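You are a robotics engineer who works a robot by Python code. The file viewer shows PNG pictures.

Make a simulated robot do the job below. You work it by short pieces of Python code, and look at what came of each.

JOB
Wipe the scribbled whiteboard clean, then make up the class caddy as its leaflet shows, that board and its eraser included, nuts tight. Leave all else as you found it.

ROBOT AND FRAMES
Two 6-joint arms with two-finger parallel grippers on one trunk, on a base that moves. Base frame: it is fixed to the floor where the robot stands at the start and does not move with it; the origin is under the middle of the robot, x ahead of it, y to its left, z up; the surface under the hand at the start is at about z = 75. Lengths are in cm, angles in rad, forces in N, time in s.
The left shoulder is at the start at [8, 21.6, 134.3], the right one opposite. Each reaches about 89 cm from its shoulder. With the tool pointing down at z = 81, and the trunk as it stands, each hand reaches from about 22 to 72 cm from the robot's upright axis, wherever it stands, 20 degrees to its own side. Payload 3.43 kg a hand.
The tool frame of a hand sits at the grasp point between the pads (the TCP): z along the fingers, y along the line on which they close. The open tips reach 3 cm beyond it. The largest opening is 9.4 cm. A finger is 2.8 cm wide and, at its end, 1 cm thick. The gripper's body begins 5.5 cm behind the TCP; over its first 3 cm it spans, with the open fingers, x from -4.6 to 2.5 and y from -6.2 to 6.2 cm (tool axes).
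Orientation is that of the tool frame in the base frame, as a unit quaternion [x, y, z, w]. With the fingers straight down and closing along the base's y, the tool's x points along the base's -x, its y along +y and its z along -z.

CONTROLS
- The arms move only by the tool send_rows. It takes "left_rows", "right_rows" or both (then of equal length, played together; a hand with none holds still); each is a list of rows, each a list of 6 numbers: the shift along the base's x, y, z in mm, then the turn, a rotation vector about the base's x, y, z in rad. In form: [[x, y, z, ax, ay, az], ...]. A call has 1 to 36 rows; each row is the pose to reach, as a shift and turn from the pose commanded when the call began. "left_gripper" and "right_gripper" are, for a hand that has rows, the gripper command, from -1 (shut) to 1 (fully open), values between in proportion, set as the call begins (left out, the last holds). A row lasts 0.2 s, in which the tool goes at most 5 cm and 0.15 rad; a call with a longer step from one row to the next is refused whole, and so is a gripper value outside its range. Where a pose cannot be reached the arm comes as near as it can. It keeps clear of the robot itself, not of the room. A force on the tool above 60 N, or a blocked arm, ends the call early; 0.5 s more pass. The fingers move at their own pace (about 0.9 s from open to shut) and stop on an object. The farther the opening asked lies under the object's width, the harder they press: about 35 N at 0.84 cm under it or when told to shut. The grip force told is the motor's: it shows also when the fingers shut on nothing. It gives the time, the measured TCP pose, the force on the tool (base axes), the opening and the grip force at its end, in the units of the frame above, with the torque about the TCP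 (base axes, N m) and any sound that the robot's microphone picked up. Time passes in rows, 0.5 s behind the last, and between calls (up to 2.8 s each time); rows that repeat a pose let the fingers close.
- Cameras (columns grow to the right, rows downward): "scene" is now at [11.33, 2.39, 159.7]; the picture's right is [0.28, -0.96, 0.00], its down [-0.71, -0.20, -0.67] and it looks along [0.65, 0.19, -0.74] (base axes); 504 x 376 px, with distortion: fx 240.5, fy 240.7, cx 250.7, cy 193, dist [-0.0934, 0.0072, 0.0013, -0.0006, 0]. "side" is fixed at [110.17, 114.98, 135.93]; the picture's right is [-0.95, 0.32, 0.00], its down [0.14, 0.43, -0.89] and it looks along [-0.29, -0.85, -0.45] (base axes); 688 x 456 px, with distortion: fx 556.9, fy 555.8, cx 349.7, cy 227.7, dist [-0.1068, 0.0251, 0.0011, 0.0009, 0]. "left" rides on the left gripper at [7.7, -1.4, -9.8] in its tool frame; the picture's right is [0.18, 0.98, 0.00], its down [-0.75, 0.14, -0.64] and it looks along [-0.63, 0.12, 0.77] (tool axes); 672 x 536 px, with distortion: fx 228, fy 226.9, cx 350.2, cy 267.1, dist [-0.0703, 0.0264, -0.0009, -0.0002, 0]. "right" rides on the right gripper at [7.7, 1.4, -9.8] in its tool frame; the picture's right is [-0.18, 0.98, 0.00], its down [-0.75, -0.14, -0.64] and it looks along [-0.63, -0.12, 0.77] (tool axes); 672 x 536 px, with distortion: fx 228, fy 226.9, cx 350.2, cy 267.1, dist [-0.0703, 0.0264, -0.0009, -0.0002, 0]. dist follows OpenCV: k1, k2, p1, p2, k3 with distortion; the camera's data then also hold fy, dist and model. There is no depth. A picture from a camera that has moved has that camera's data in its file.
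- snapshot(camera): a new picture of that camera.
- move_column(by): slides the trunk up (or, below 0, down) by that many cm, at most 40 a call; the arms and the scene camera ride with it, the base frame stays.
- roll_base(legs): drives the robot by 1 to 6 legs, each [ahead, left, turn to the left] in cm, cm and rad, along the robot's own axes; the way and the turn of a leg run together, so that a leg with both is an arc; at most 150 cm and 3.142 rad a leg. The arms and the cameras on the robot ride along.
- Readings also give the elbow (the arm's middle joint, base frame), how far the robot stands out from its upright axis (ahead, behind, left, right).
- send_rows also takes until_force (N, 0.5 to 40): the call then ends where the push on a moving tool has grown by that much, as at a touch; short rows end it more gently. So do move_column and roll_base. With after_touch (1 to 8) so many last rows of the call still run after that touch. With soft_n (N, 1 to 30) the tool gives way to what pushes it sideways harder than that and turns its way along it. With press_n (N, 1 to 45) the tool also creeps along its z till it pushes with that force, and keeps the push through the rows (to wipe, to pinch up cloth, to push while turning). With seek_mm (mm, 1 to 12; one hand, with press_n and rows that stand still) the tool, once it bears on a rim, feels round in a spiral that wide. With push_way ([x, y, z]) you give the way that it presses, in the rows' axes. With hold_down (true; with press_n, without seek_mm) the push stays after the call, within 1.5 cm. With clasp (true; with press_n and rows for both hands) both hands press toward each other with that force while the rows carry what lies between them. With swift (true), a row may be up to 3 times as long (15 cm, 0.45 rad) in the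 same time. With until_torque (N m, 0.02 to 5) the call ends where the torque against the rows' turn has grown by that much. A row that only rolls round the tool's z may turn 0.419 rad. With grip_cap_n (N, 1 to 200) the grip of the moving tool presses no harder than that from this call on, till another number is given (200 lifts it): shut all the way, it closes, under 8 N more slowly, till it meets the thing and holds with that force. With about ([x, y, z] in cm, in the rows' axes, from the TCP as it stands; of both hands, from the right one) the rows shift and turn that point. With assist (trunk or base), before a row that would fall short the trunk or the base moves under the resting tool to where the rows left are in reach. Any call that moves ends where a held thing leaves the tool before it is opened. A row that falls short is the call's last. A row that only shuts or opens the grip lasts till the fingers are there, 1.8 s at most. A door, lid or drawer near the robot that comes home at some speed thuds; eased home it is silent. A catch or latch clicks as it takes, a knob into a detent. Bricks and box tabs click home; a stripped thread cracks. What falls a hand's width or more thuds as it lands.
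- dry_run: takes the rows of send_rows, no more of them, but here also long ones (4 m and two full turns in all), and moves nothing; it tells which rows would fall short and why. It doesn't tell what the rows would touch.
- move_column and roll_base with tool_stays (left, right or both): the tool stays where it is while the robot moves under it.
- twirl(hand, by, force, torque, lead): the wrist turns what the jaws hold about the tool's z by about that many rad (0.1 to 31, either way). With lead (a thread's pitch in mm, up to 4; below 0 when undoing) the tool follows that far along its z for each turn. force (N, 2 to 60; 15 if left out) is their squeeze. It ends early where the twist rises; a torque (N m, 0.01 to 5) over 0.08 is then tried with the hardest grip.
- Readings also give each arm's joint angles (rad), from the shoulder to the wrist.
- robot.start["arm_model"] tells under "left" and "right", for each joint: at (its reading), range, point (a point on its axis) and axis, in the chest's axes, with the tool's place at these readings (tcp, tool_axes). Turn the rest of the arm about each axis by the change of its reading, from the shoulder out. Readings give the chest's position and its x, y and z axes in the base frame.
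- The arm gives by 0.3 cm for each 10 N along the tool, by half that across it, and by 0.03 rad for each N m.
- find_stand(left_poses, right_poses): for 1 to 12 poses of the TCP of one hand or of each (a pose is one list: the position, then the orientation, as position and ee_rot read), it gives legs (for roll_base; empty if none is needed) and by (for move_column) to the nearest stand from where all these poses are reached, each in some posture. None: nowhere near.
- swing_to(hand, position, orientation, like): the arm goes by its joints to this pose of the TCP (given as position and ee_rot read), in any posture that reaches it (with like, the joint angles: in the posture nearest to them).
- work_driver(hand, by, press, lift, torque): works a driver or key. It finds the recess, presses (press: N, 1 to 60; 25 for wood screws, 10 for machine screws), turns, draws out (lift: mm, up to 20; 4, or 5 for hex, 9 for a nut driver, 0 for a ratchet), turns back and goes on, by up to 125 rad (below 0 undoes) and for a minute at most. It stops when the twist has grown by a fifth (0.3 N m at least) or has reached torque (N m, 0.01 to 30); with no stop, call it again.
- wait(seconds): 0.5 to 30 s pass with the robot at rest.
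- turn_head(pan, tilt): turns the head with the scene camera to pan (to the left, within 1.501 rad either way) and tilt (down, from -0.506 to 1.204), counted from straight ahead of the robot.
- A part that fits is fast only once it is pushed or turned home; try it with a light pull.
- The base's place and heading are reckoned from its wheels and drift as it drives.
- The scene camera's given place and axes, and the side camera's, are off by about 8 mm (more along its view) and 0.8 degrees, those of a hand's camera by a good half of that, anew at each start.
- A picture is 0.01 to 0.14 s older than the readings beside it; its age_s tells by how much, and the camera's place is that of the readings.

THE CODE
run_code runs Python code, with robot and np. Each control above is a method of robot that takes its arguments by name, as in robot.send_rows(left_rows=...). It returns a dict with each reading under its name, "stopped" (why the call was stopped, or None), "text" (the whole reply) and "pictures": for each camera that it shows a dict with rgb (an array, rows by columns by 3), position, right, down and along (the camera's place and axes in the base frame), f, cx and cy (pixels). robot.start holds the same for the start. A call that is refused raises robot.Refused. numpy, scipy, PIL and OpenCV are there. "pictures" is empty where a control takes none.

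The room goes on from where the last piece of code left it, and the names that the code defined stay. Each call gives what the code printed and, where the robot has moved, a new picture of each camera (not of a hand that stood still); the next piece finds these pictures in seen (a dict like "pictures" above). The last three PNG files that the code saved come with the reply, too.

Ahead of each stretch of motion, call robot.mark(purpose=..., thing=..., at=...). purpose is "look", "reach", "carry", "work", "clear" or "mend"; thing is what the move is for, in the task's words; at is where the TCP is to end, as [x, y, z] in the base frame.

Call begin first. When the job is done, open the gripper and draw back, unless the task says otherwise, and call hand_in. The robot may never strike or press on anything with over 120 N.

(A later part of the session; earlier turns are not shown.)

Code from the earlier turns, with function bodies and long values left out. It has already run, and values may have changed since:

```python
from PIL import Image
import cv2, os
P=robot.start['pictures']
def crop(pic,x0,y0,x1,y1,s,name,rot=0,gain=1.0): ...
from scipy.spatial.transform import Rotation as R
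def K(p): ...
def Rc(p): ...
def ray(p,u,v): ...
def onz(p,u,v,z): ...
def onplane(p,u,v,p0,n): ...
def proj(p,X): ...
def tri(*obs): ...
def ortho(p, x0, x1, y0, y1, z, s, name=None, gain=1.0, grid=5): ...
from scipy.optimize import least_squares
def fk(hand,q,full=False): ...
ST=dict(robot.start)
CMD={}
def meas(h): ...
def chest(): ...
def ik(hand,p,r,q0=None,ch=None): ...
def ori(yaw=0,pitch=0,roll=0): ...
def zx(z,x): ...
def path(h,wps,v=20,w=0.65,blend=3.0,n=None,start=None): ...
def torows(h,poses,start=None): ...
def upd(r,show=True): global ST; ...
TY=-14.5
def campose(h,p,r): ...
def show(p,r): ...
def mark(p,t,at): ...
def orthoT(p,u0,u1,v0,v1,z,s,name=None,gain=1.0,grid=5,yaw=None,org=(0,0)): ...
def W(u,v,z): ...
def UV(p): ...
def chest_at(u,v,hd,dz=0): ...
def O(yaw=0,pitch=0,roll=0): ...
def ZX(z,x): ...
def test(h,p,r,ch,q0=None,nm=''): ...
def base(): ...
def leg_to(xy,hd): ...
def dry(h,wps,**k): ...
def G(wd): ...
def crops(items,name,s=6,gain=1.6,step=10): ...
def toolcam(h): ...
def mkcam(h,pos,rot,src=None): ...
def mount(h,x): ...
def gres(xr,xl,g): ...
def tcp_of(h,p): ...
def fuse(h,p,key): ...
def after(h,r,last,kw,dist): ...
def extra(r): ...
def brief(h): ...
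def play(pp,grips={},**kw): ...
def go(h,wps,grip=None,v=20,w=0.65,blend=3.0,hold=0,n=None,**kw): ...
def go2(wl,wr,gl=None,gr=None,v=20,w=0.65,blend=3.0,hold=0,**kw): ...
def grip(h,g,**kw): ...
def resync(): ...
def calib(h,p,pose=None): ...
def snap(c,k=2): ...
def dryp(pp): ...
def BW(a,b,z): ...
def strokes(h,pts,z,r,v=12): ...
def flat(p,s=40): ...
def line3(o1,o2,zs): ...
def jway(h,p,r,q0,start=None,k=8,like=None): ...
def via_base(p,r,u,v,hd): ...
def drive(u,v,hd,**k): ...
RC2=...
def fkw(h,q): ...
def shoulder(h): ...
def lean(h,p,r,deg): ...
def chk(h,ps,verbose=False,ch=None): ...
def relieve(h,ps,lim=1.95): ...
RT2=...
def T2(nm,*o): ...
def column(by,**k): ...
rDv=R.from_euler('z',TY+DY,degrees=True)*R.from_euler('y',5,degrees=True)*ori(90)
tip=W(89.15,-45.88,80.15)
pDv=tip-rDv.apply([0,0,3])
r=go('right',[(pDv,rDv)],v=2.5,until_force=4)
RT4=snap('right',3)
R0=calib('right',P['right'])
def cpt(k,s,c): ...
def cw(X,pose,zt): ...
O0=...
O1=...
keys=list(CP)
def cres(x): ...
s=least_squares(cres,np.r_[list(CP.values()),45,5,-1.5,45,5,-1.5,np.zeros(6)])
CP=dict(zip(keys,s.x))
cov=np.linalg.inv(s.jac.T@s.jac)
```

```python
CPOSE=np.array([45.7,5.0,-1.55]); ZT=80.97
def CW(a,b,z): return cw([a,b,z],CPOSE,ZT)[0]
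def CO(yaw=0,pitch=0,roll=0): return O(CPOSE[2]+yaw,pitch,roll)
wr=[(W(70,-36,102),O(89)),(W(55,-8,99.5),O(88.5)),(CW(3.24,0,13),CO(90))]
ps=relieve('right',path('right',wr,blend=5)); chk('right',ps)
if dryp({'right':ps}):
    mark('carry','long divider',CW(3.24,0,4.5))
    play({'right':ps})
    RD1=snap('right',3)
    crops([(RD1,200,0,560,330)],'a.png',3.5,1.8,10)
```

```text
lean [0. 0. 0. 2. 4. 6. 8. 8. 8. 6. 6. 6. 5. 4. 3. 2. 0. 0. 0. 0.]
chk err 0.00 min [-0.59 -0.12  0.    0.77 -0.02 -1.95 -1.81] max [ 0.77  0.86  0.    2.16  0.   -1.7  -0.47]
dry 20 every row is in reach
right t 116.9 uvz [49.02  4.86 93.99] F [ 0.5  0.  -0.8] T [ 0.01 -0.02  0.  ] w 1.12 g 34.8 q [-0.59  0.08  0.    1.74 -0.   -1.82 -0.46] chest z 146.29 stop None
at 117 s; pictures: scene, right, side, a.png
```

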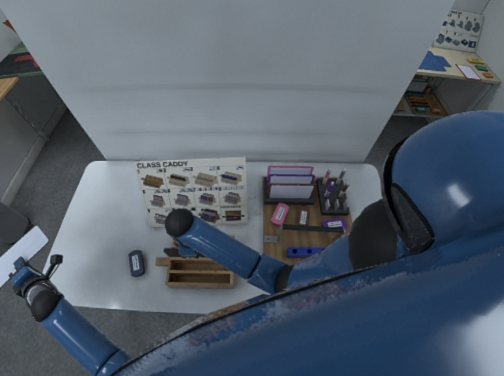

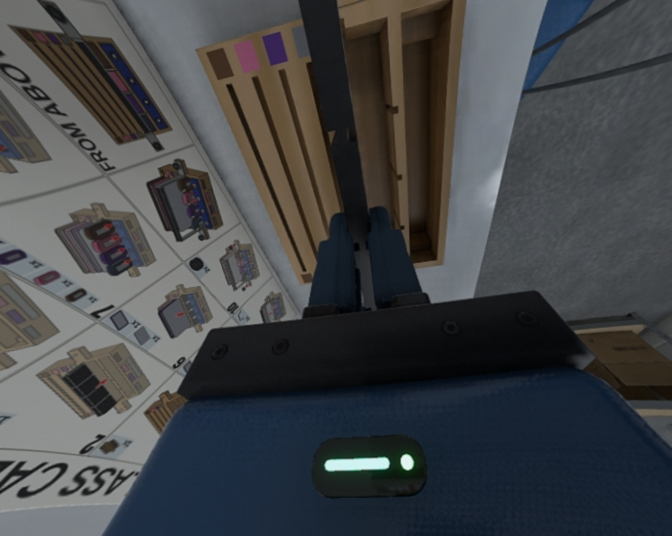

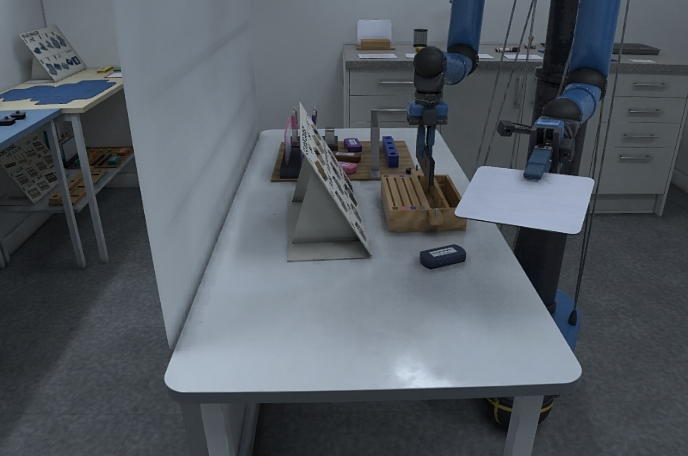

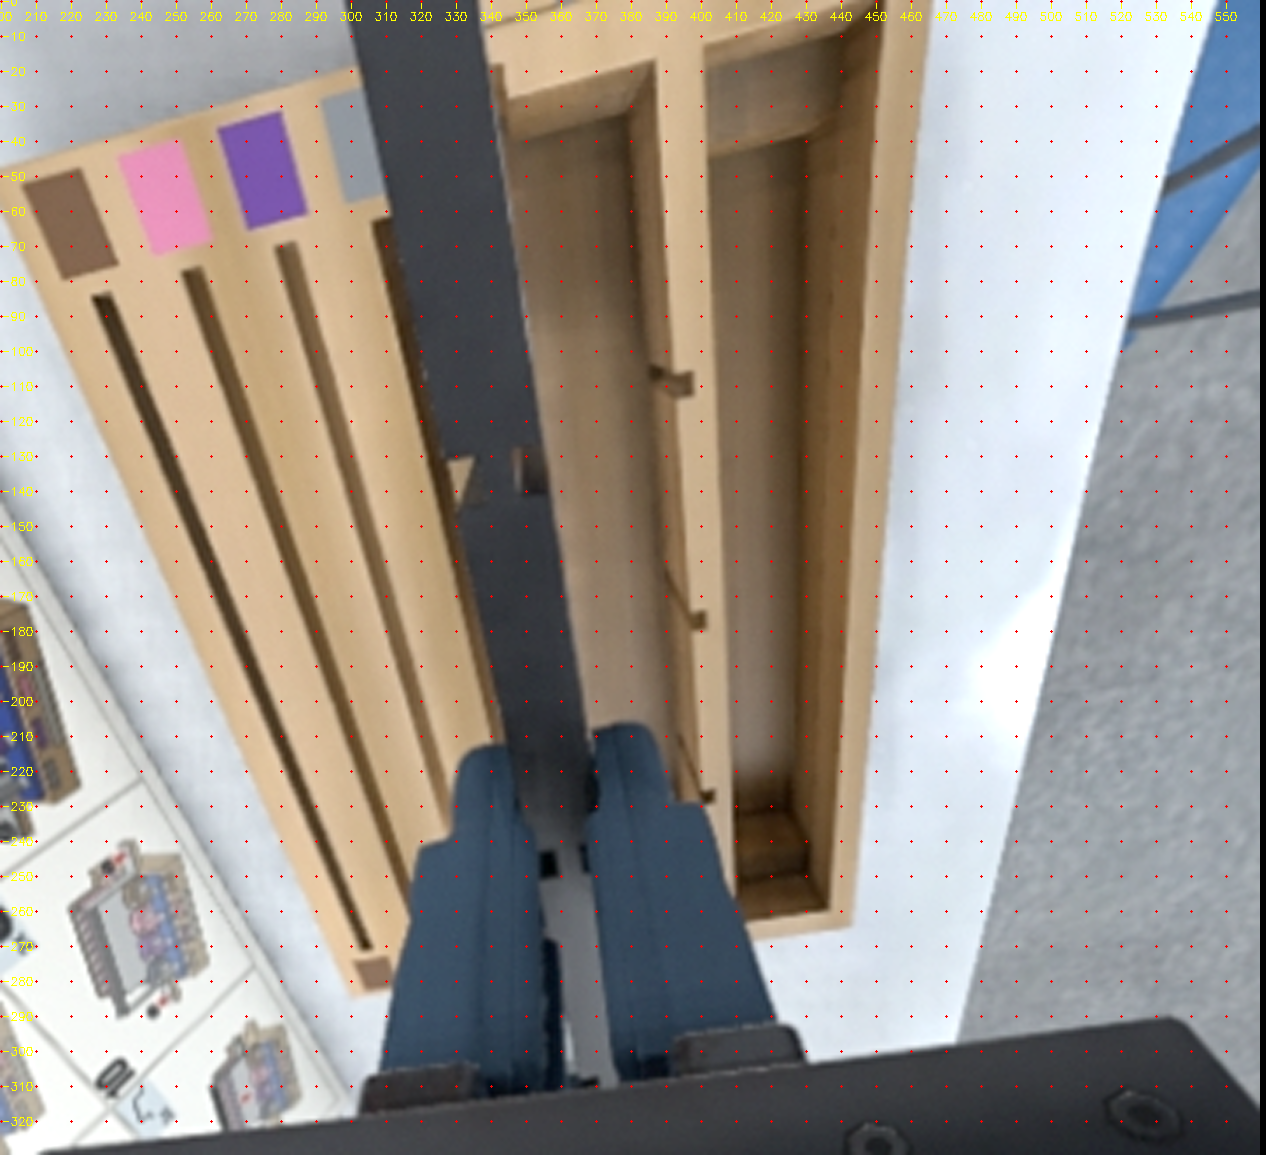

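```python
from scipy.ndimage import map_coordinates, gaussian_filter1d
CP.update(sw=0.25,pb0=10.35,pb1=11.9,pw=0.75)
def cedges(c):
    "(name,p0,p1,dir to the wood side,kind)"
    E=[]; Li=c['Li']
    def A(n,a,b0,b1,s,k='d'): E.append((n,(a,b0),(a,b1),(s,0),k))
    def B(n,b,a0,a1,s,k='d'): E.append((n,(a0,b),(a1,b),(0,s),k))
    A('ff',c['ff'],-Li+.3,Li-.3,-1); A('fb',c['fb'],-Li+.3,Li-.3,1); A('mb',c['mb'],-Li+.3,Li-.3,1)
    for b0,b1 in((-Li+.3,-6.2),(-5.1,-.55),(.55,5.1),(6.2,Li-.3)): A('mf',0,b0,b1,-1)
    A('of',c['of'],-11.8,11.8,1,'c'); A('ob',c['ob'],-11.8,11.8,-1,'c')
    for s in(-1,1):
        B('fe',s*Li,c['ff']+.3,c['fb']-.3,s); B('me',s*Li,.3,c['g0']-.3,s)
        B('oe',s*c['Lo'],c['of']+.3,c['e0']-.3,-s,'c'); B('ee',s*c['Le'],c['e0']+.3,c['e1']-.3,-s,'c')
        A('e0',c['e0'],s*12.6,s*16.8,1,'c'); A('e1',c['e1'],s*12.6,s*16.8,-1,'c')
    for k in(-1,0,1):
        for s in(-1,1): B('n',k*c['np']+s*c['nw'],-.28,-.12,s)
    for k in range(4):
        a=c['s0']+k*c['sp']
        for s in(-1,1):
            A('s%d'%k,a+s*c['sw'],-9.6,9.6,s); B('s%d'%k,s*c['Ls'],a-.08,a+.08,s)
            if k>0:
                A('p',a-c['pw'],s*10.6,s*11.65,-1,'c'); A('p',a+c['pw'],s*10.6,s*11.65,1,'c'); B('p',s*c['pb0'],a-.5,a+.5,-s,'c')
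    return E
E0=cedges(CP); NS=[max(3,int(np.hypot(e[1][0]-e[2][0],e[1][1]-e[2][1])/0.35)) for e in E0]
def csamp(c):
    E=cedges(c); X=[];D=[];Kd=[];Nm=[]
    for e,n_ in zip(E,NS):
        t=np.linspace(0,1,n_)[:,None]; X.append(np.array(e[1])*(1-t)+np.array(e[2])*t); D+=[e[3]]*n_; Kd+=[e[4]]*n_; Nm+=[e[0]]*n_
    X=np.vstack(X); return np.c_[X,np.zeros(len(X))],np.c_[np.array(D),np.zeros(len(X))],np.array(Kd),np.array(Nm)
def samp(img,xy): return np.stack([map_coordinates(img[...,i],[xy[...,1],xy[...,0]],order=1,mode='nearest') for i in range(3)],-1)
def iswood(c):
    r,g,b=c[...,0],c[...,1],c[...,2]; return (r>70)&(g/r>.66)&(g/r<.92)&(b/r>.35)&(b/r<.76)&(g>b*1.1)
def detect(pic,pose,zt,c,rng,skip=()):
    X,D,Kd,Nm=csamp(c); Wd=cw(X,pose,zt); dep=(Wd-pic['position'])@pic['along']
    uv=proj(pic,Wd); T=np.c_[-D[:,1],D[:,0],D[:,2]]
    tt=proj(pic,cw(X+.05*T,pose,zt))-uv; tt/=np.linalg.norm(tt,axis=1)[:,None]; nn=np.c_[-tt[:,1],tt[:,0]]
    dd=proj(pic,cw(X+.05*D,pose,zt))-uv; sg=np.sign((nn*dd).sum(1)); nn*=sg[:,None]; sc=(nn*dd).sum(1)/.05
    cosang=dep/np.linalg.norm(Wd-pic['position'],axis=1)
    ok=(cosang>.42)&(uv[:,0]>6)&(uv[:,0]<665)&(uv[:,1]>5)&(uv[:,1]<300)&~np.isin(Nm,skip)
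    img=pic['rgb'].astype(float); s=np.arange(-rng-2.5,rng+2.51,.25); out=[]
    for i in np.where(ok)[0]:
        pr=np.mean([samp(img,uv[i]+s[:,None]*nn[i]+k*tt[i]) for k in(-.8,0,.8)],0)
        g=gaussian_filter1d(pr,2.5,axis=0,order=1)*4
        m=g.mean(1) if Kd[i]=='d' else np.linalg.norm(g,axis=1)/1.7
        inn=np.where(np.abs(s)<=rng)[0]; j=inn[np.argmax(m[inn]*(1-.3*(s[inn]/rng)**2))]
        while 0<j<len(s)-1 and max(m[j-1],m[j+1])>m[j]: j+=1 if m[j+1]>m[j-1] else -1
        if j<8 or j>len(s)-9 or abs(s[j])>rng or m[j]<5 or not iswood(pr[j+7]): continue
        if Kd[i]=='d' and not pr[j-6,0]>pr[j-6,2]*1.15: continue
        o=s[j]+.25*.5*(m[j-1]-m[j+1])/(m[j-1]-2*m[j]+m[j+1]); out.append((i,*(uv[i]+o*nn[i]),*nn[i]))
    return np.array(out)
def eres(pic,det,pose,zt,c,dr=(0,0)):
    X=cw(csamp(c)[0][det[:,0].astype(int)],pose,zt); X=R.from_rotvec([dr[0],dr[1],0]).apply(X-pic['position'])+pic['position']
    return ((proj(pic,X)-det[:,1:3])*det[:,3:5]).sum(1)
def cfit(pic,pose=None,skip=(),name=None,rngs=(6,3,1.5,1.5),freez=True):
    x=np.r_[CPOSE if pose is None else pose,ZT,0,0]
    for rng in rngs:
        det=detect(pic,x[:3],x[3],CP,rng,skip)
        s=least_squares(lambda y:np.r_[eres(pic,det,y[:3],y[3],CP,y[4:]),(y[3]-ZT)/(0.12 if freez else .01),y[4:]/0.002],x,loss='cauchy',f_scale=max(.4,rng/4)); x=s.x
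    r=eres(pic,det,x[:3],x[3],CP,x[4:]); sd=np.sqrt(np.diag(np.linalg.inv(s.jac.T@s.jac)))*.6
    # report the pose as seen near the tool, with the small camera tilt folded in
    c0=cw([3,0,0],x[:3],x[3])[0]; sh=UV(R.from_rotvec([x[4],x[5],0]).apply(c0-pic['position'])+pic['position']-c0)
    x[0]+=sh[0]; x[1]+=sh[1]; x[3]+=sh[2]
    print('caddy',x.round(3),'n',len(det),'inl',(np.abs(r)<.7).sum(),'med',np.median(np.abs(r)).round(2),'sd',sd[:4].round(3))
    if name: overlay(pic,x[:3],x[3],name,det)
    return x[:3],x[3]
def overlay(pic,pose,zt,name,det=None,extra=None,box=(130,0,600,330),s=3):
    x0,y0,x1,y1=box; a=np.clip(255*(pic['rgb'][y0:y1,x0:x1]*1.5/255)**.8,0,255).astype(np.uint8); a=cv2.resize(a,None,fx=s,fy=s,interpolation=cv2.INTER_CUBIC)
    f=lambda q:tuple(int(v) for v in np.clip(((np.array(q)-[x0,y0]+.5)*s),-9999,9999))
    Wd=cw(csamp(CP)[0],pose,zt); Wd=Wd[(Wd-pic['position'])@pic['along']/np.linalg.norm(Wd-pic['position'],axis=1)>.42]
    for q in proj(pic,Wd): cv2.circle(a,f(q),1,(255,0,0),-1)
    if det is not None:
        for q in det[:,1:3]: cv2.circle(a,f(q),1,(0,255,0),-1)
    for L in extra or []:
        cv2.polylines(a,[np.array([f(q) for q in proj(pic,dens(L))])],False,(0,255,255),1)
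    Image.fromarray(a).save(name)
def dens(L,n=8):
    L=np.array(L,float); return np.vstack([L[i]+(L[i+1]-L[i])*np.linspace(0,1,n)[:,None] for i in range(len(L)-1)])
p0,z0=cfit(R0,[45.73,5.29,-1.6]); p1,z1=cfit(RC2,[45.63,4.67,-1.5]); p2,z2=cfit(RD1,name='a.png')
```

```text
caddy [45.743  5.337 -1.604 81.042  0.002  0.   ] n 852 inl 827 med 0.16 sd [0.022 0.031 0.022 0.012]
caddy [45.637  4.73  -1.508 80.984  0.001 -0.001] n 982 inl 969 med 0.1 sd [0.015 0.027 0.038 0.032]
caddy [45.117  5.702 -1.438 80.933 -0.    -0.   ] n 683 inl 662 med 0.12 sd [0.028 0.024 0.029 0.011]
at 117 s; pictures: a.png
```

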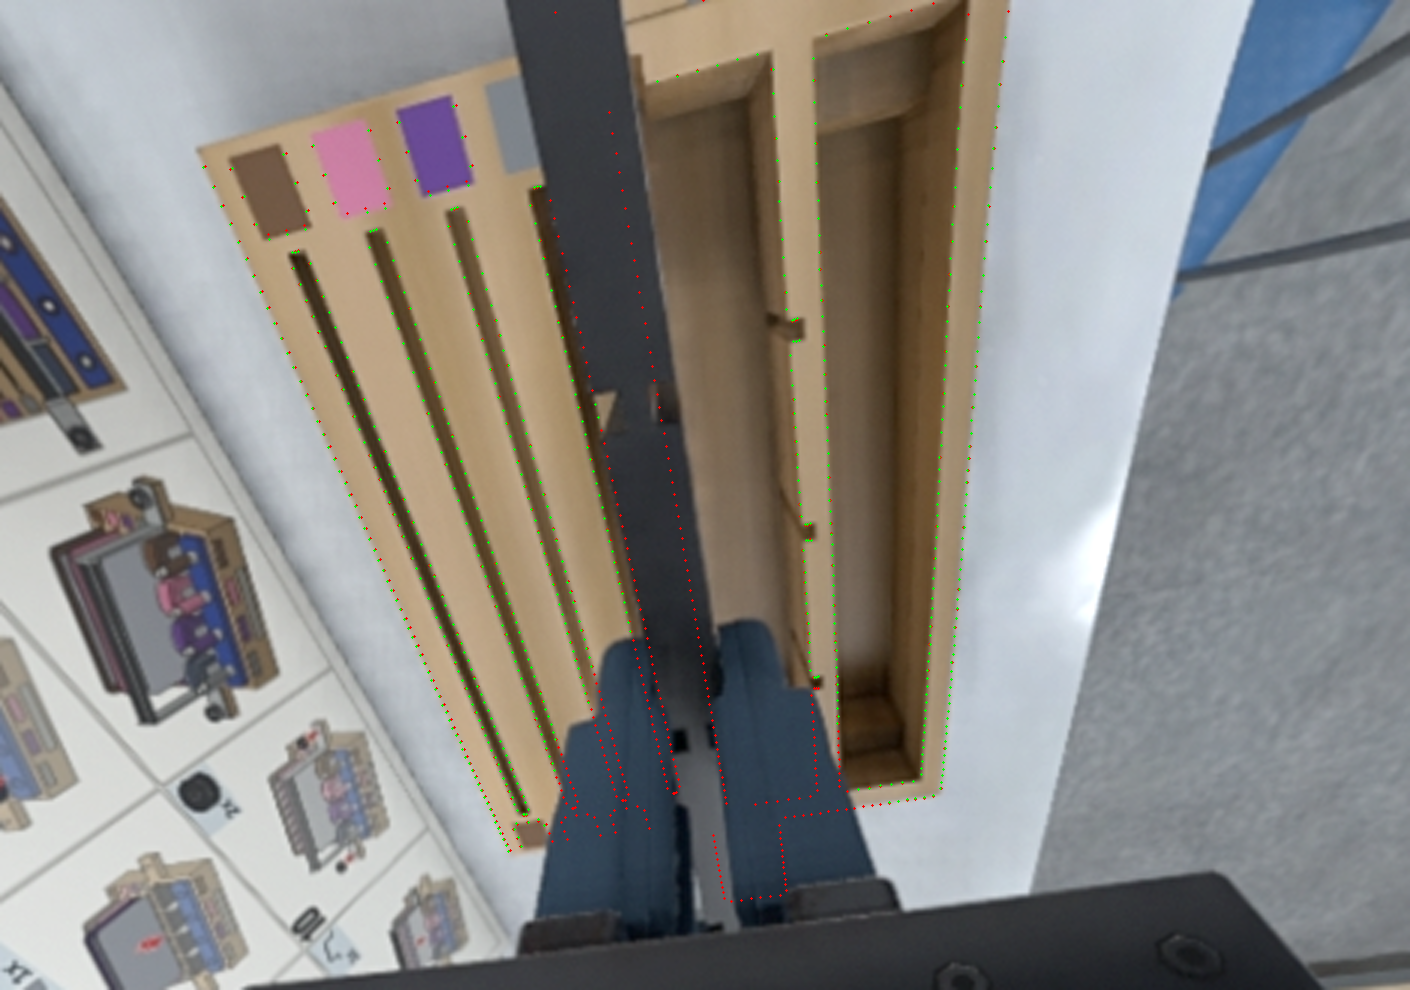

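```python
def refine(items,free):
    global CP
    for it in range(2):
        dets=[detect(pic,po,z,CP,1.5) for pic,po,z in items]
        def f(x):
            c=dict(CP); c.update(zip(free,x)); y=x[len(free):].reshape(-1,6); r=[]
            for (pic,_,_),d,yy in zip(items,dets,y): r+=[eres(pic,d,yy[:3],yy[3],c,yy[4:]),[(yy[3]-ZT)/.1],yy[4:]/.002]
            return np.concatenate(r)
        s=least_squares(f,np.r_[[CP[k] for k in free],np.concatenate([np.r_[po,z,0,0] for _,po,z in items])],loss='cauchy',f_scale=.4)
        CP.update(zip(free,s.x)); y=s.x[len(free):].reshape(-1,6); items=[(it_[0],yy[:3],yy[3]) for it_,yy in zip(items,y)]
    print({k:round(float(CP[k]),3) for k in free}); print(y)
refine([(R0,p0,z0),(RC2,p1,z1),(RD1,p2,z2)],['Li','Lo','ff','fb','of','mb','np','nw','s0','sp','Ls','ob','e0','e1','Le','sw','pb0','pw'])
CPOSE,zz=cfit(RD1,p2)
def intool(pic): return calib(pic['hand'],pic,(np.zeros(3),R.identity()))
crops([(RD1,315,115,375,160),(RD1,340,225,385,270),(RD1,290,0,350,45),(RD1,345,275,390,320)],'a.png',7,3.5,5)
print(UV(CMD['right'][0]),UV(RD1['tcp'][0]),(CMD['right'][1]*CO(90).inv()).as_rotvec(),(RD1['tcp'][1]*CO(90).inv()).as_rotvec())
```

```text
{'Li': 11.173, 'Lo': 12.164, 'ff': -4.342, 'fb': -0.941, 'of': -5.218, 'mb': 3.889, 'np': 5.688, 'nw': 0.264, 's0': 5.932, 'sp': 2.192, 'Ls': 9.918, 'ob': 13.89, 'e0': 1.745, 'e1': 4.718, 'Le': 17.133, 'sw': 0.246, 'pb0': 10.284, 'pw': 0.691}
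[[45.728  5.295 -1.611 81.05   0.002 -0.001]
 [45.584  4.723 -1.518 80.975  0.    -0.002]
 [45.118  5.706 -1.433 80.938  0.     0.001]]
caddy [45.105  5.709 -1.433 80.939  0.     0.001] n 685 inl 685 med 0.08 sd [0.034 0.024 0.025 0.01 ]
[48.957  4.892 93.942] [48.957  4.892 93.942] [-0.001  0.001 -0.005] [-0.003  0.002 -0.007]
at 117 s; pictures: a.png
```

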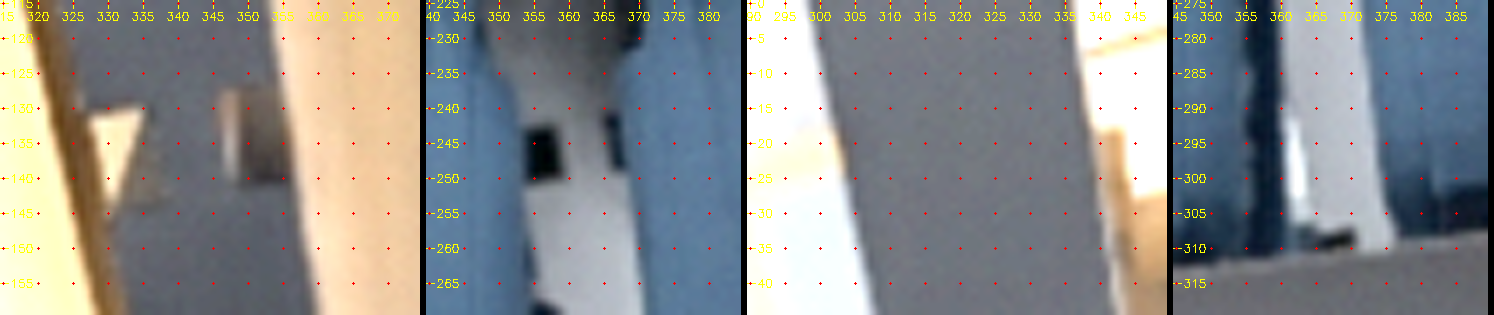

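```python
Tt=intool(RD1)
for z in(1.1,1.25,1.4):
    print(z,[onz(Tt,*x,z)[:2].round(2).tolist() for x in[(335.5,129.8),(338,143),(346,127.5),(348,140.7),(358,242.3),(359,250),(365,241),(366,249)]],'edges',[onz(Tt,*x,z)[:2].round(2).tolist() for x in[(298.5,0),(335.7,0),(305.5,35),(340.5,35),(324.5,120),(354,120),(333,155),(359.3,155)]])
```

```text
1.1 [[5.89, -0.23], [5.39, -0.23], [5.9, 0.2], [5.4, 0.19], [0.32, -0.19], [-0.21, -0.22], [0.33, 0.2], [-0.21, 0.18]] edges [[9.56, -0.59], [9.36, 0.54], [8.8, -0.61], [8.6, 0.54], [6.31, -0.58], [6.1, 0.57], [4.96, -0.54], [4.76, 0.57]]
1.25 [[5.87, -0.24], [5.36, -0.24], [5.88, 0.2], [5.38, 0.19], [0.22, -0.2], [-0.32, -0.23], [0.23, 0.19], [-0.32, 0.17]] edges [[9.59, -0.61], [9.39, 0.54], [8.83, -0.62], [8.62, 0.54], [6.3, -0.6], [6.08, 0.57], [4.93, -0.56], [4.73, 0.57]]
1.4 [[5.85, -0.25], [5.34, -0.26], [5.86, 0.19], [5.35, 0.18], [0.12, -0.22], [-0.42, -0.24], [0.13, 0.19], [-0.43, 0.17]] edges [[9.62, -0.62], [9.42, 0.54], [8.85, -0.64], [8.64, 0.54], [6.28, -0.62], [6.07, 0.57], [4.9, -0.57], [4.69, 0.57]]
at 117 s; pictures: none, as the robot has not moved
```

```python
_snap2=snap
def snap(c,k=2):
    p=_snap2(c,k)
    if c in('left','right') and np.linalg.norm(ST[c+'_wrist_force'])<4: CMD[c]=(p['tcp'][0].copy(),p['tcp'][1])
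    return p
def toC(p): return R.from_euler('z',-(TY+CPOSE[2]),degrees=True).apply(np.array(p)-W(CPOSE[0],CPOSE[1],ZT))
def see(h,name=None,k=2,**kw):
    global CPOSE,ZT
    pic=snap(h,k); CPOSE,z=cfit(pic,name=name,**kw); ZT=float(z)
    t,r=pic['tcp']; print('tcp in caddy',toC(t).round(2),'rot(deg)',np.degrees(UV((r*CO(0).inv()).as_rotvec())).round(2)); return pic
CMD['right']=(RD1['tcp'][0].copy(),RD1['tcp'][1]); ZT=80.94
rI=CO(90); off=rI.apply([-0.05,-0.02,0])
go('right',[(CW(3.25,0,8.3)-off,rI)],v=8)
RD2=see('right','a.png')
print(UV(RD2['tcp'][1].apply([1,0,0])),UV(rI.apply([1,0,0])),UV(CO(90).apply([1,0,0])))
```

```text
right t 118.3 uvz [48.27  5.52 89.34] F [ 0.7  0.4 -0.5] T [0.02 0.01 0.02] w 1.12 g 34.8 q [-0.61  0.08  0.    1.6   0.   -1.67 -0.45] chest z 146.29 stop None
caddy [45.123  5.692 -1.485 80.943  0.     0.001] n 676 inl 676 med 0.09 sd [0.025 0.018 0.024 0.008]
tcp in caddy [ 3.19 -0.03  8.35] rot(deg) [ 0.21 -0.07 90.21]
[-0.022 -1.    -0.003] [-0.025 -1.     0.   ] [-0.026 -1.     0.   ]
at 118 s; pictures: scene, right, side, a.png
```

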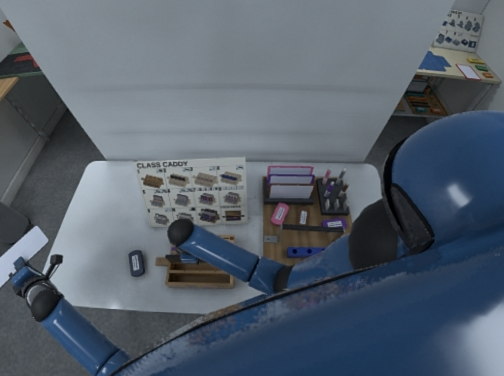

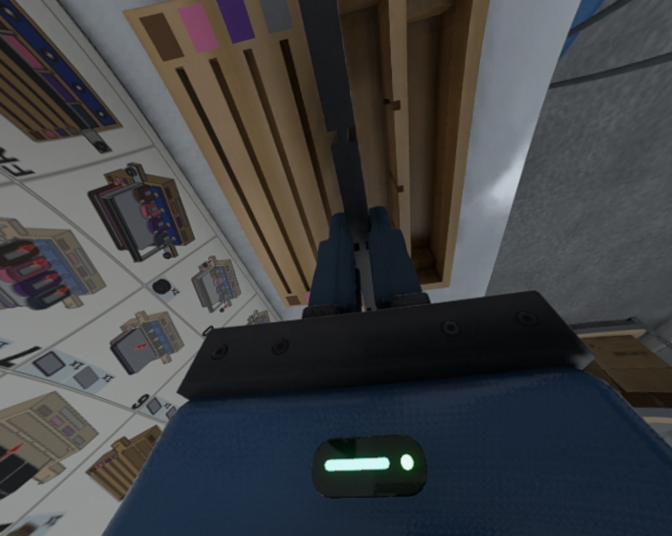

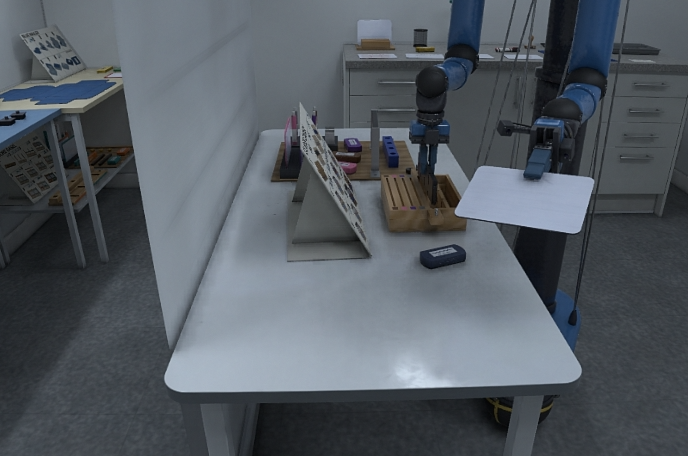

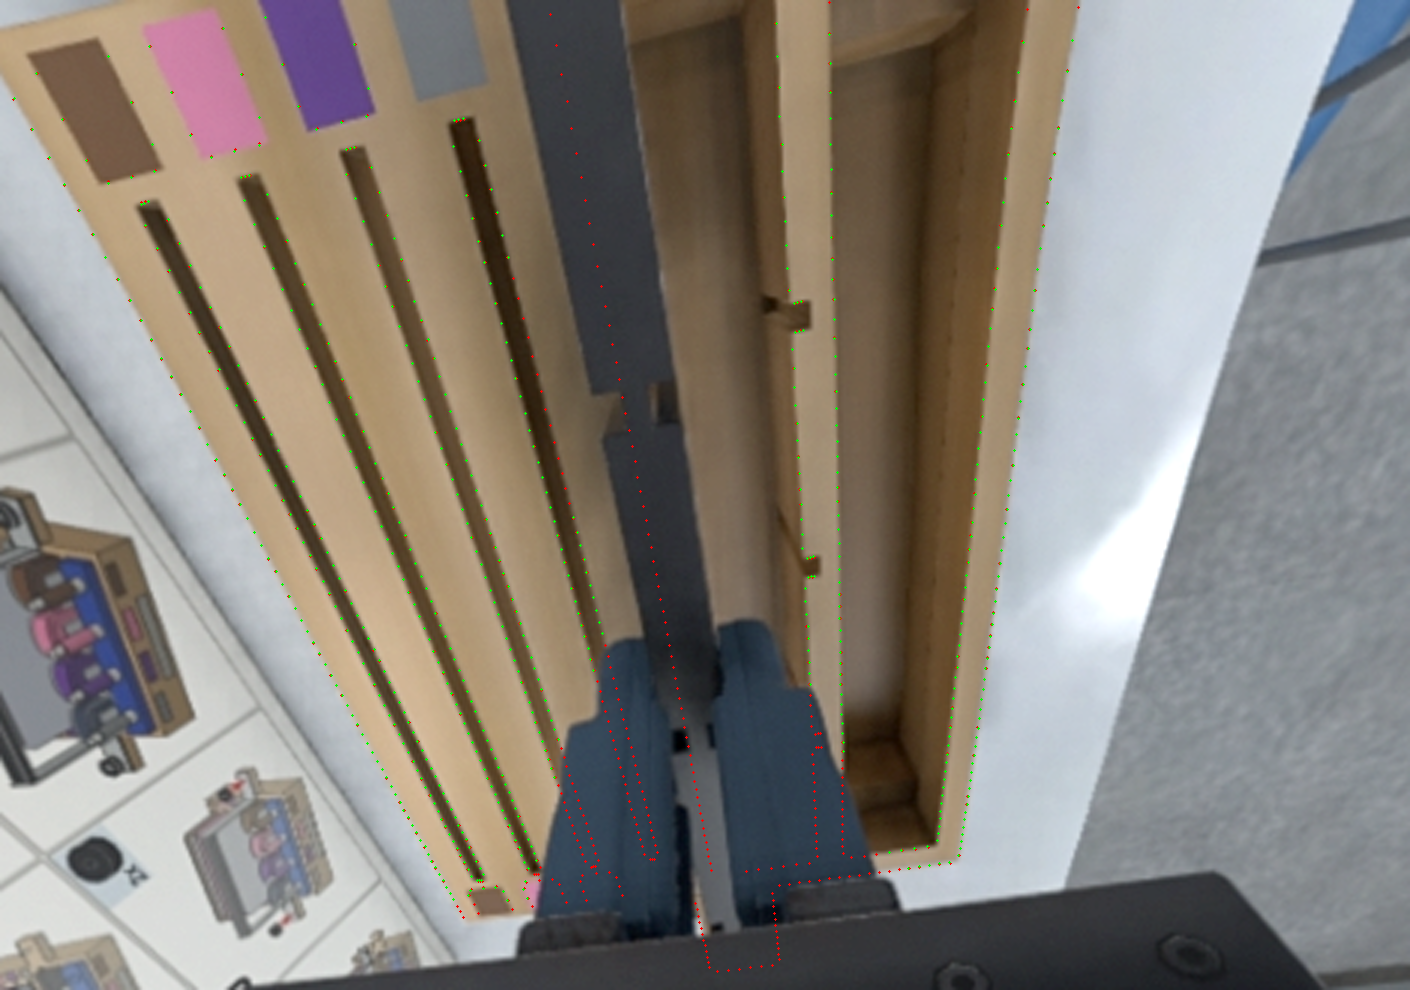

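```python
rI=CO(90); off=rI.apply([-0.05,-0.02,0])
mark('work','long divider into its grooves',CW(3.25,0,3.2))
r=go('right',[(CW(3.25,0,8.05)-off,rI),(CW(3.25,0,3.2)-off,rI)],v=2.2,blend=0,until_force=5)
print(toC(meas('right')[0]))
RD3=see('right','a.png')
```

```text
off target by [ 0.008 -0.015  4.097]
right t 119.9 uvz [48.36  5.55 88.24] F [-0.7 -0.4 -1.3] T [-0.04 -0.    0.  ] w 1.12 g 34.7 q [-0.61  0.08  0.    1.56  0.   -1.64 -0.45] chest z 146.28 stop stopped in row 5 (right hand): the force on the tool changed by as much as was asked; the commanded pose now lies on the row's line, as far along as the tool got
  | stopped in row 5 (right hand): the force on the tool changed by as much as was asked; the commanded pose now lies on the row's line, as far along as the tool got
[ 3.242 -0.062  7.297]
caddy [45.09   5.616 -1.462 80.932 -0.     0.002] n 641 inl 641 med 0.08 sd [0.024 0.015 0.023 0.007]
tcp in caddy [3.27 0.01 7.33] rot(deg) [ 0.06  0.14 90.16]
at 120 s; pictures: scene, right, side, a.png
```

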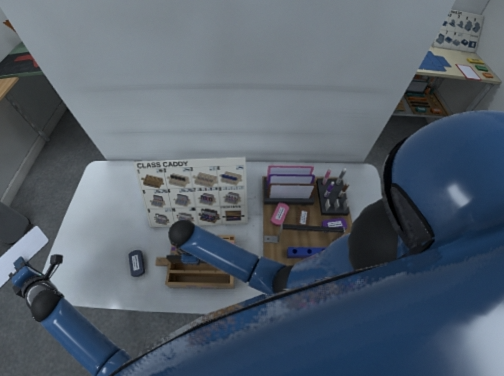

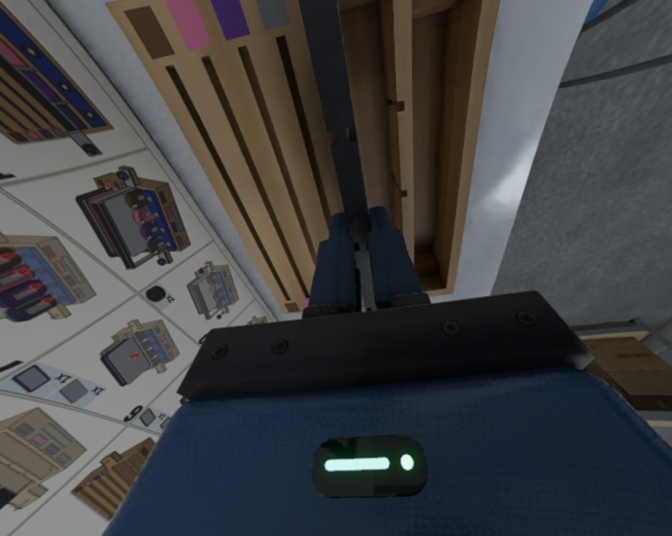

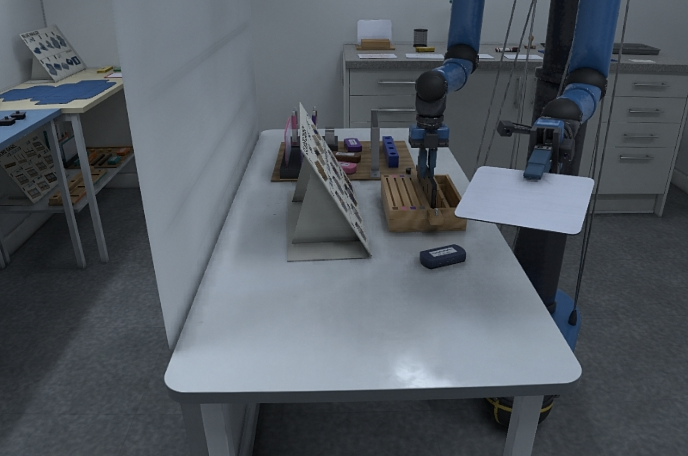

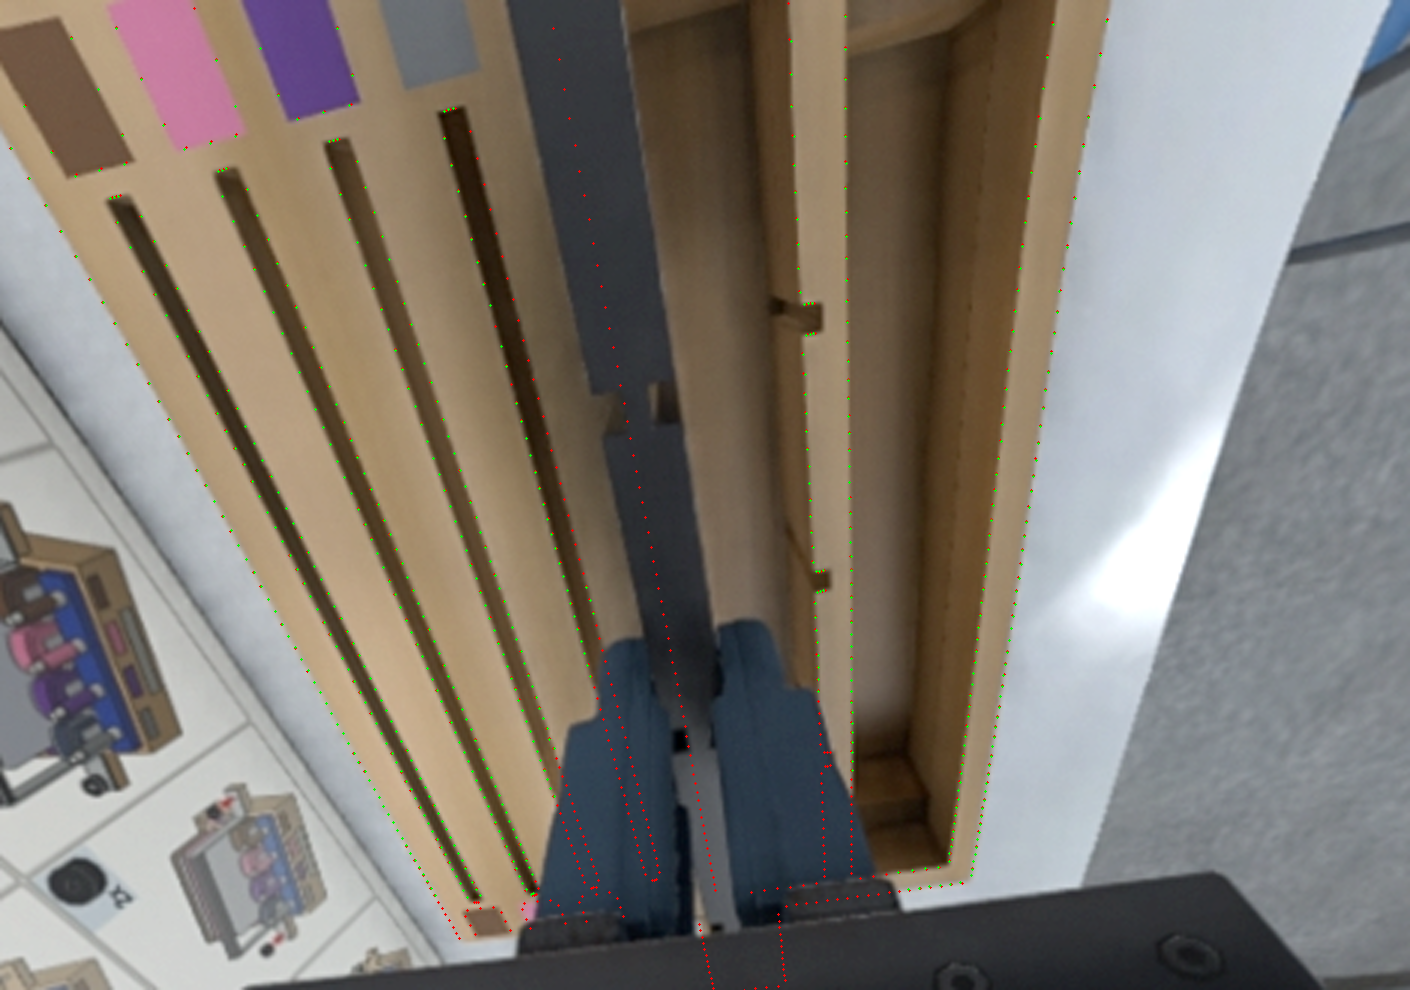

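```python
def onC(pic,u,v,z=0,pose=None,zt=None):
    pose=CPOSE if pose is None else pose; zt=ZT if zt is None else zt
    return R.from_euler('z',-(TY+pose[2]),degrees=True).apply(onz(pic,u,v,zt+z)-W(pose[0],pose[1],zt))
p0,z0=cfit(R0,p0)
for x in[(146,108.5),(150,118.5),(436.5,141),(434.5,148),(158,123.5),(428,152)]: print(onC(R0,*x,0,p0,z0).round(2))
print(onC(RD1,343.3,18,0,[45.105,5.709,-1.433],80.939))
print([UV(onz(RT2,*x,81.9)).round(2) for x in[(319.3,48.5),(324.7,47.7),(315.3,56),(329.5,53.5)]])
a=orthoT(R0,1,5.5,-13,-9.5,z0,110,None,1.5,0.5,yaw=TY+p0[2],org=W(p0[0],p0[1],0)[:2]); b=orthoT(R0,1,5.5,9.5,13,z0,110,None,1.5,0.5,yaw=TY+p0[2],org=W(p0[0],p0[1],0)[:2])
c=orthoT(RT2,86.2,90.7,-58.5,-55,81.9,110,None,2.2,0.5)
Image.fromarray(np.hstack([b,a,c])).save('a.png')
```

```text
caddy [45.728  5.34  -1.611 81.041  0.002 -0.001] n 852 inl 847 med 0.09 sd [0.023 0.025 0.019 0.011]
[  2.92 -11.6    0.  ]
[  3.57 -11.6    0.  ]
[ 2.94 11.65  0.  ]
[ 3.49 11.66  0.  ]
[  3.86 -11.12   0.  ]
[ 3.87 11.2   0.  ]
[  2.928 -11.642   0.   ]
[array([ 88.65, -57.22,  81.9 ]), array([ 88.2 , -57.18,  81.9 ]), array([ 89.1 , -56.84,  81.9 ]), array([ 87.9 , -56.76,  81.9 ])]
at 120 s; pictures: a.png
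```

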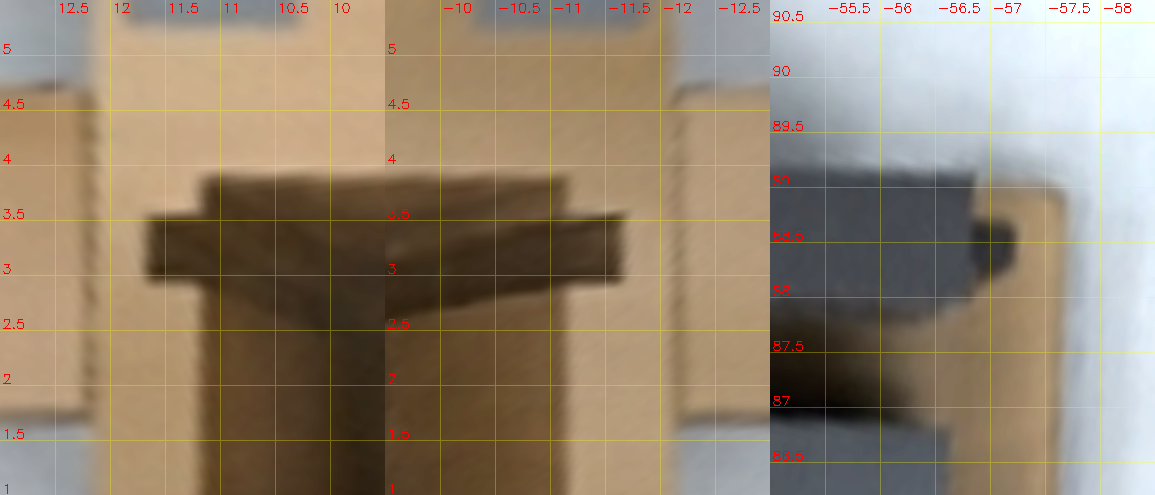

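```python
def Cvec(a,b,z): return R.from_euler('z',TY+CPOSE[2],degrees=True).apply([a,b,z])
def YZ(d): return R.from_euler('z',d,degrees=True)
p,r=CMD['right']
ps=[(p+Cvec(a,-0.03,0),YZ(y)*r) for a,y in[(-.02,-.08),(-.04,-.16),(-.055,-.16),(-.07,-.16),(-.07,-.16),(-.07,-.16)]]
play({'right':ps},press_n=3,push_way=[0,0,-1])
RD4=see('right')
```

```text
right t 121.4 uvz [48.27  5.43 87.9 ] F [ 2.3 -1.  -0.7] T [ 0.03 -0.15  0.  ] w 1.12 g 34.9 q [-0.62  0.08  0.    1.55 -0.01 -1.62 -0.44] chest z 146.29 stop None
caddy [45.156  5.64  -1.498 80.985  0.     0.003] n 633 inl 633 med 0.09 sd [0.023 0.016 0.024 0.008]
tcp in caddy [ 3.13 -0.04  6.86] rot(deg) [-0.49 -0.19 89.91]
at 121 s; pictures: scene, right, side
```

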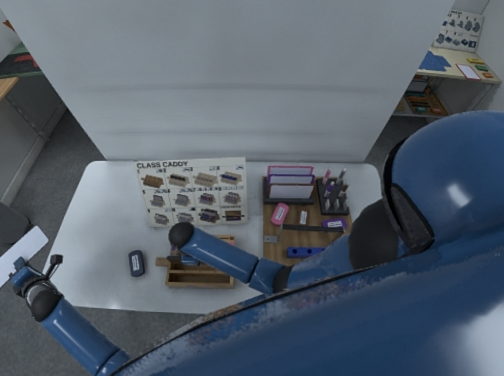

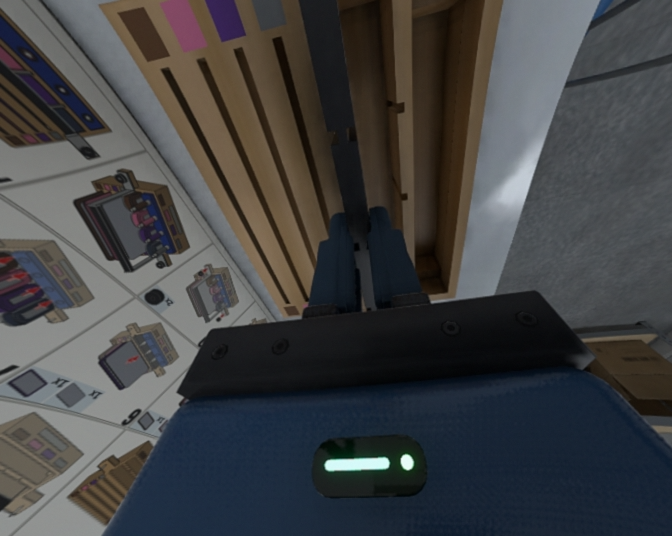

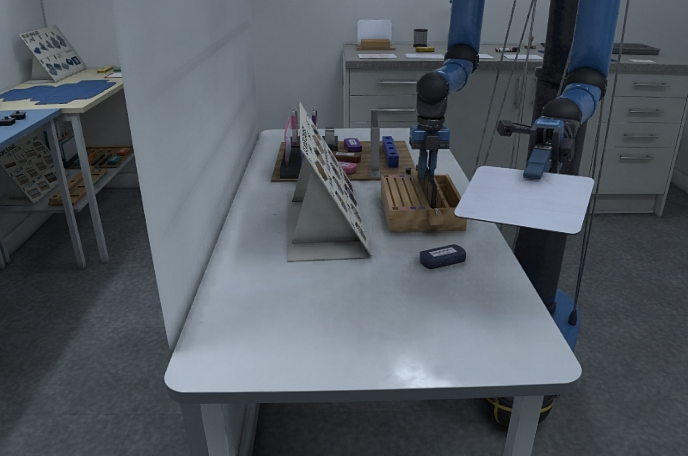

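```python
rI=CO(90)
r=go('right',[(CW(3.22,-0.04,6.3),rI),(CW(3.22,-0.04,3.2),rI)],v=2.2,blend=0,until_force=6)
RD5=see('right')
```

```text
right t 123.8 uvz [48.3   5.57 84.16] F [ 1.5 -0.  -1.1] T [-0.03 -0.12  0.03] w 1.12 g 35.4 q [-0.61  0.09  0.    1.42  0.   -1.5  -0.44] chest z 146.29 stop None
caddy [45.157  5.664 -1.458 80.942  0.002  0.002] n 534 inl 529 med 0.12 sd [0.014 0.014 0.025 0.006]
tcp in caddy [ 3.2  -0.04  3.24] rot(deg) [ 0.23  0.03 89.93]
at 124 s; pictures: scene, right, side
```

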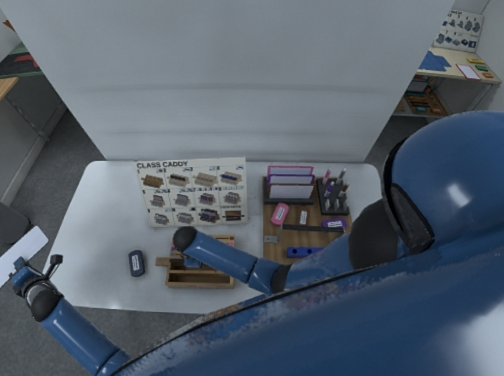

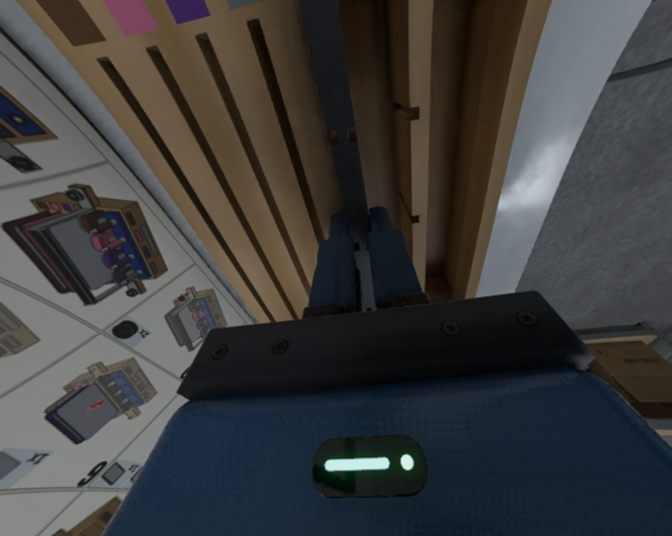

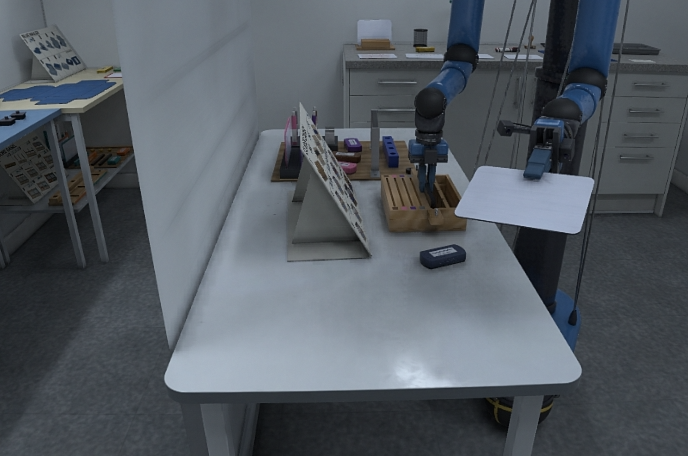

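```python
mark('clear','long divider',CMD['right'][0])
grip('right',G(2.2))
RD6=see('right',k=3)
crops([(RD6,300,0,440,300)],'a.png',4,3,10)
```

```text
right t 124.6 uvz [48.3   5.59 84.14] F [-0.6  0.5  0.2] T [-0.01  0.05 -0.02] w 2.23 g 0.0 q [-0.61  0.09  0.    1.41  0.   -1.5  -0.45] chest z 146.29 stop None
caddy [45.151  5.655 -1.458 80.957  0.001  0.003] n 513 inl 511 med 0.11 sd [0.014 0.014 0.027 0.006]
tcp in caddy [ 3.2  -0.02  3.22] rot(deg) [ 0.22  0.11 89.93]
at 125 s; pictures: scene, right, side, a.png
```

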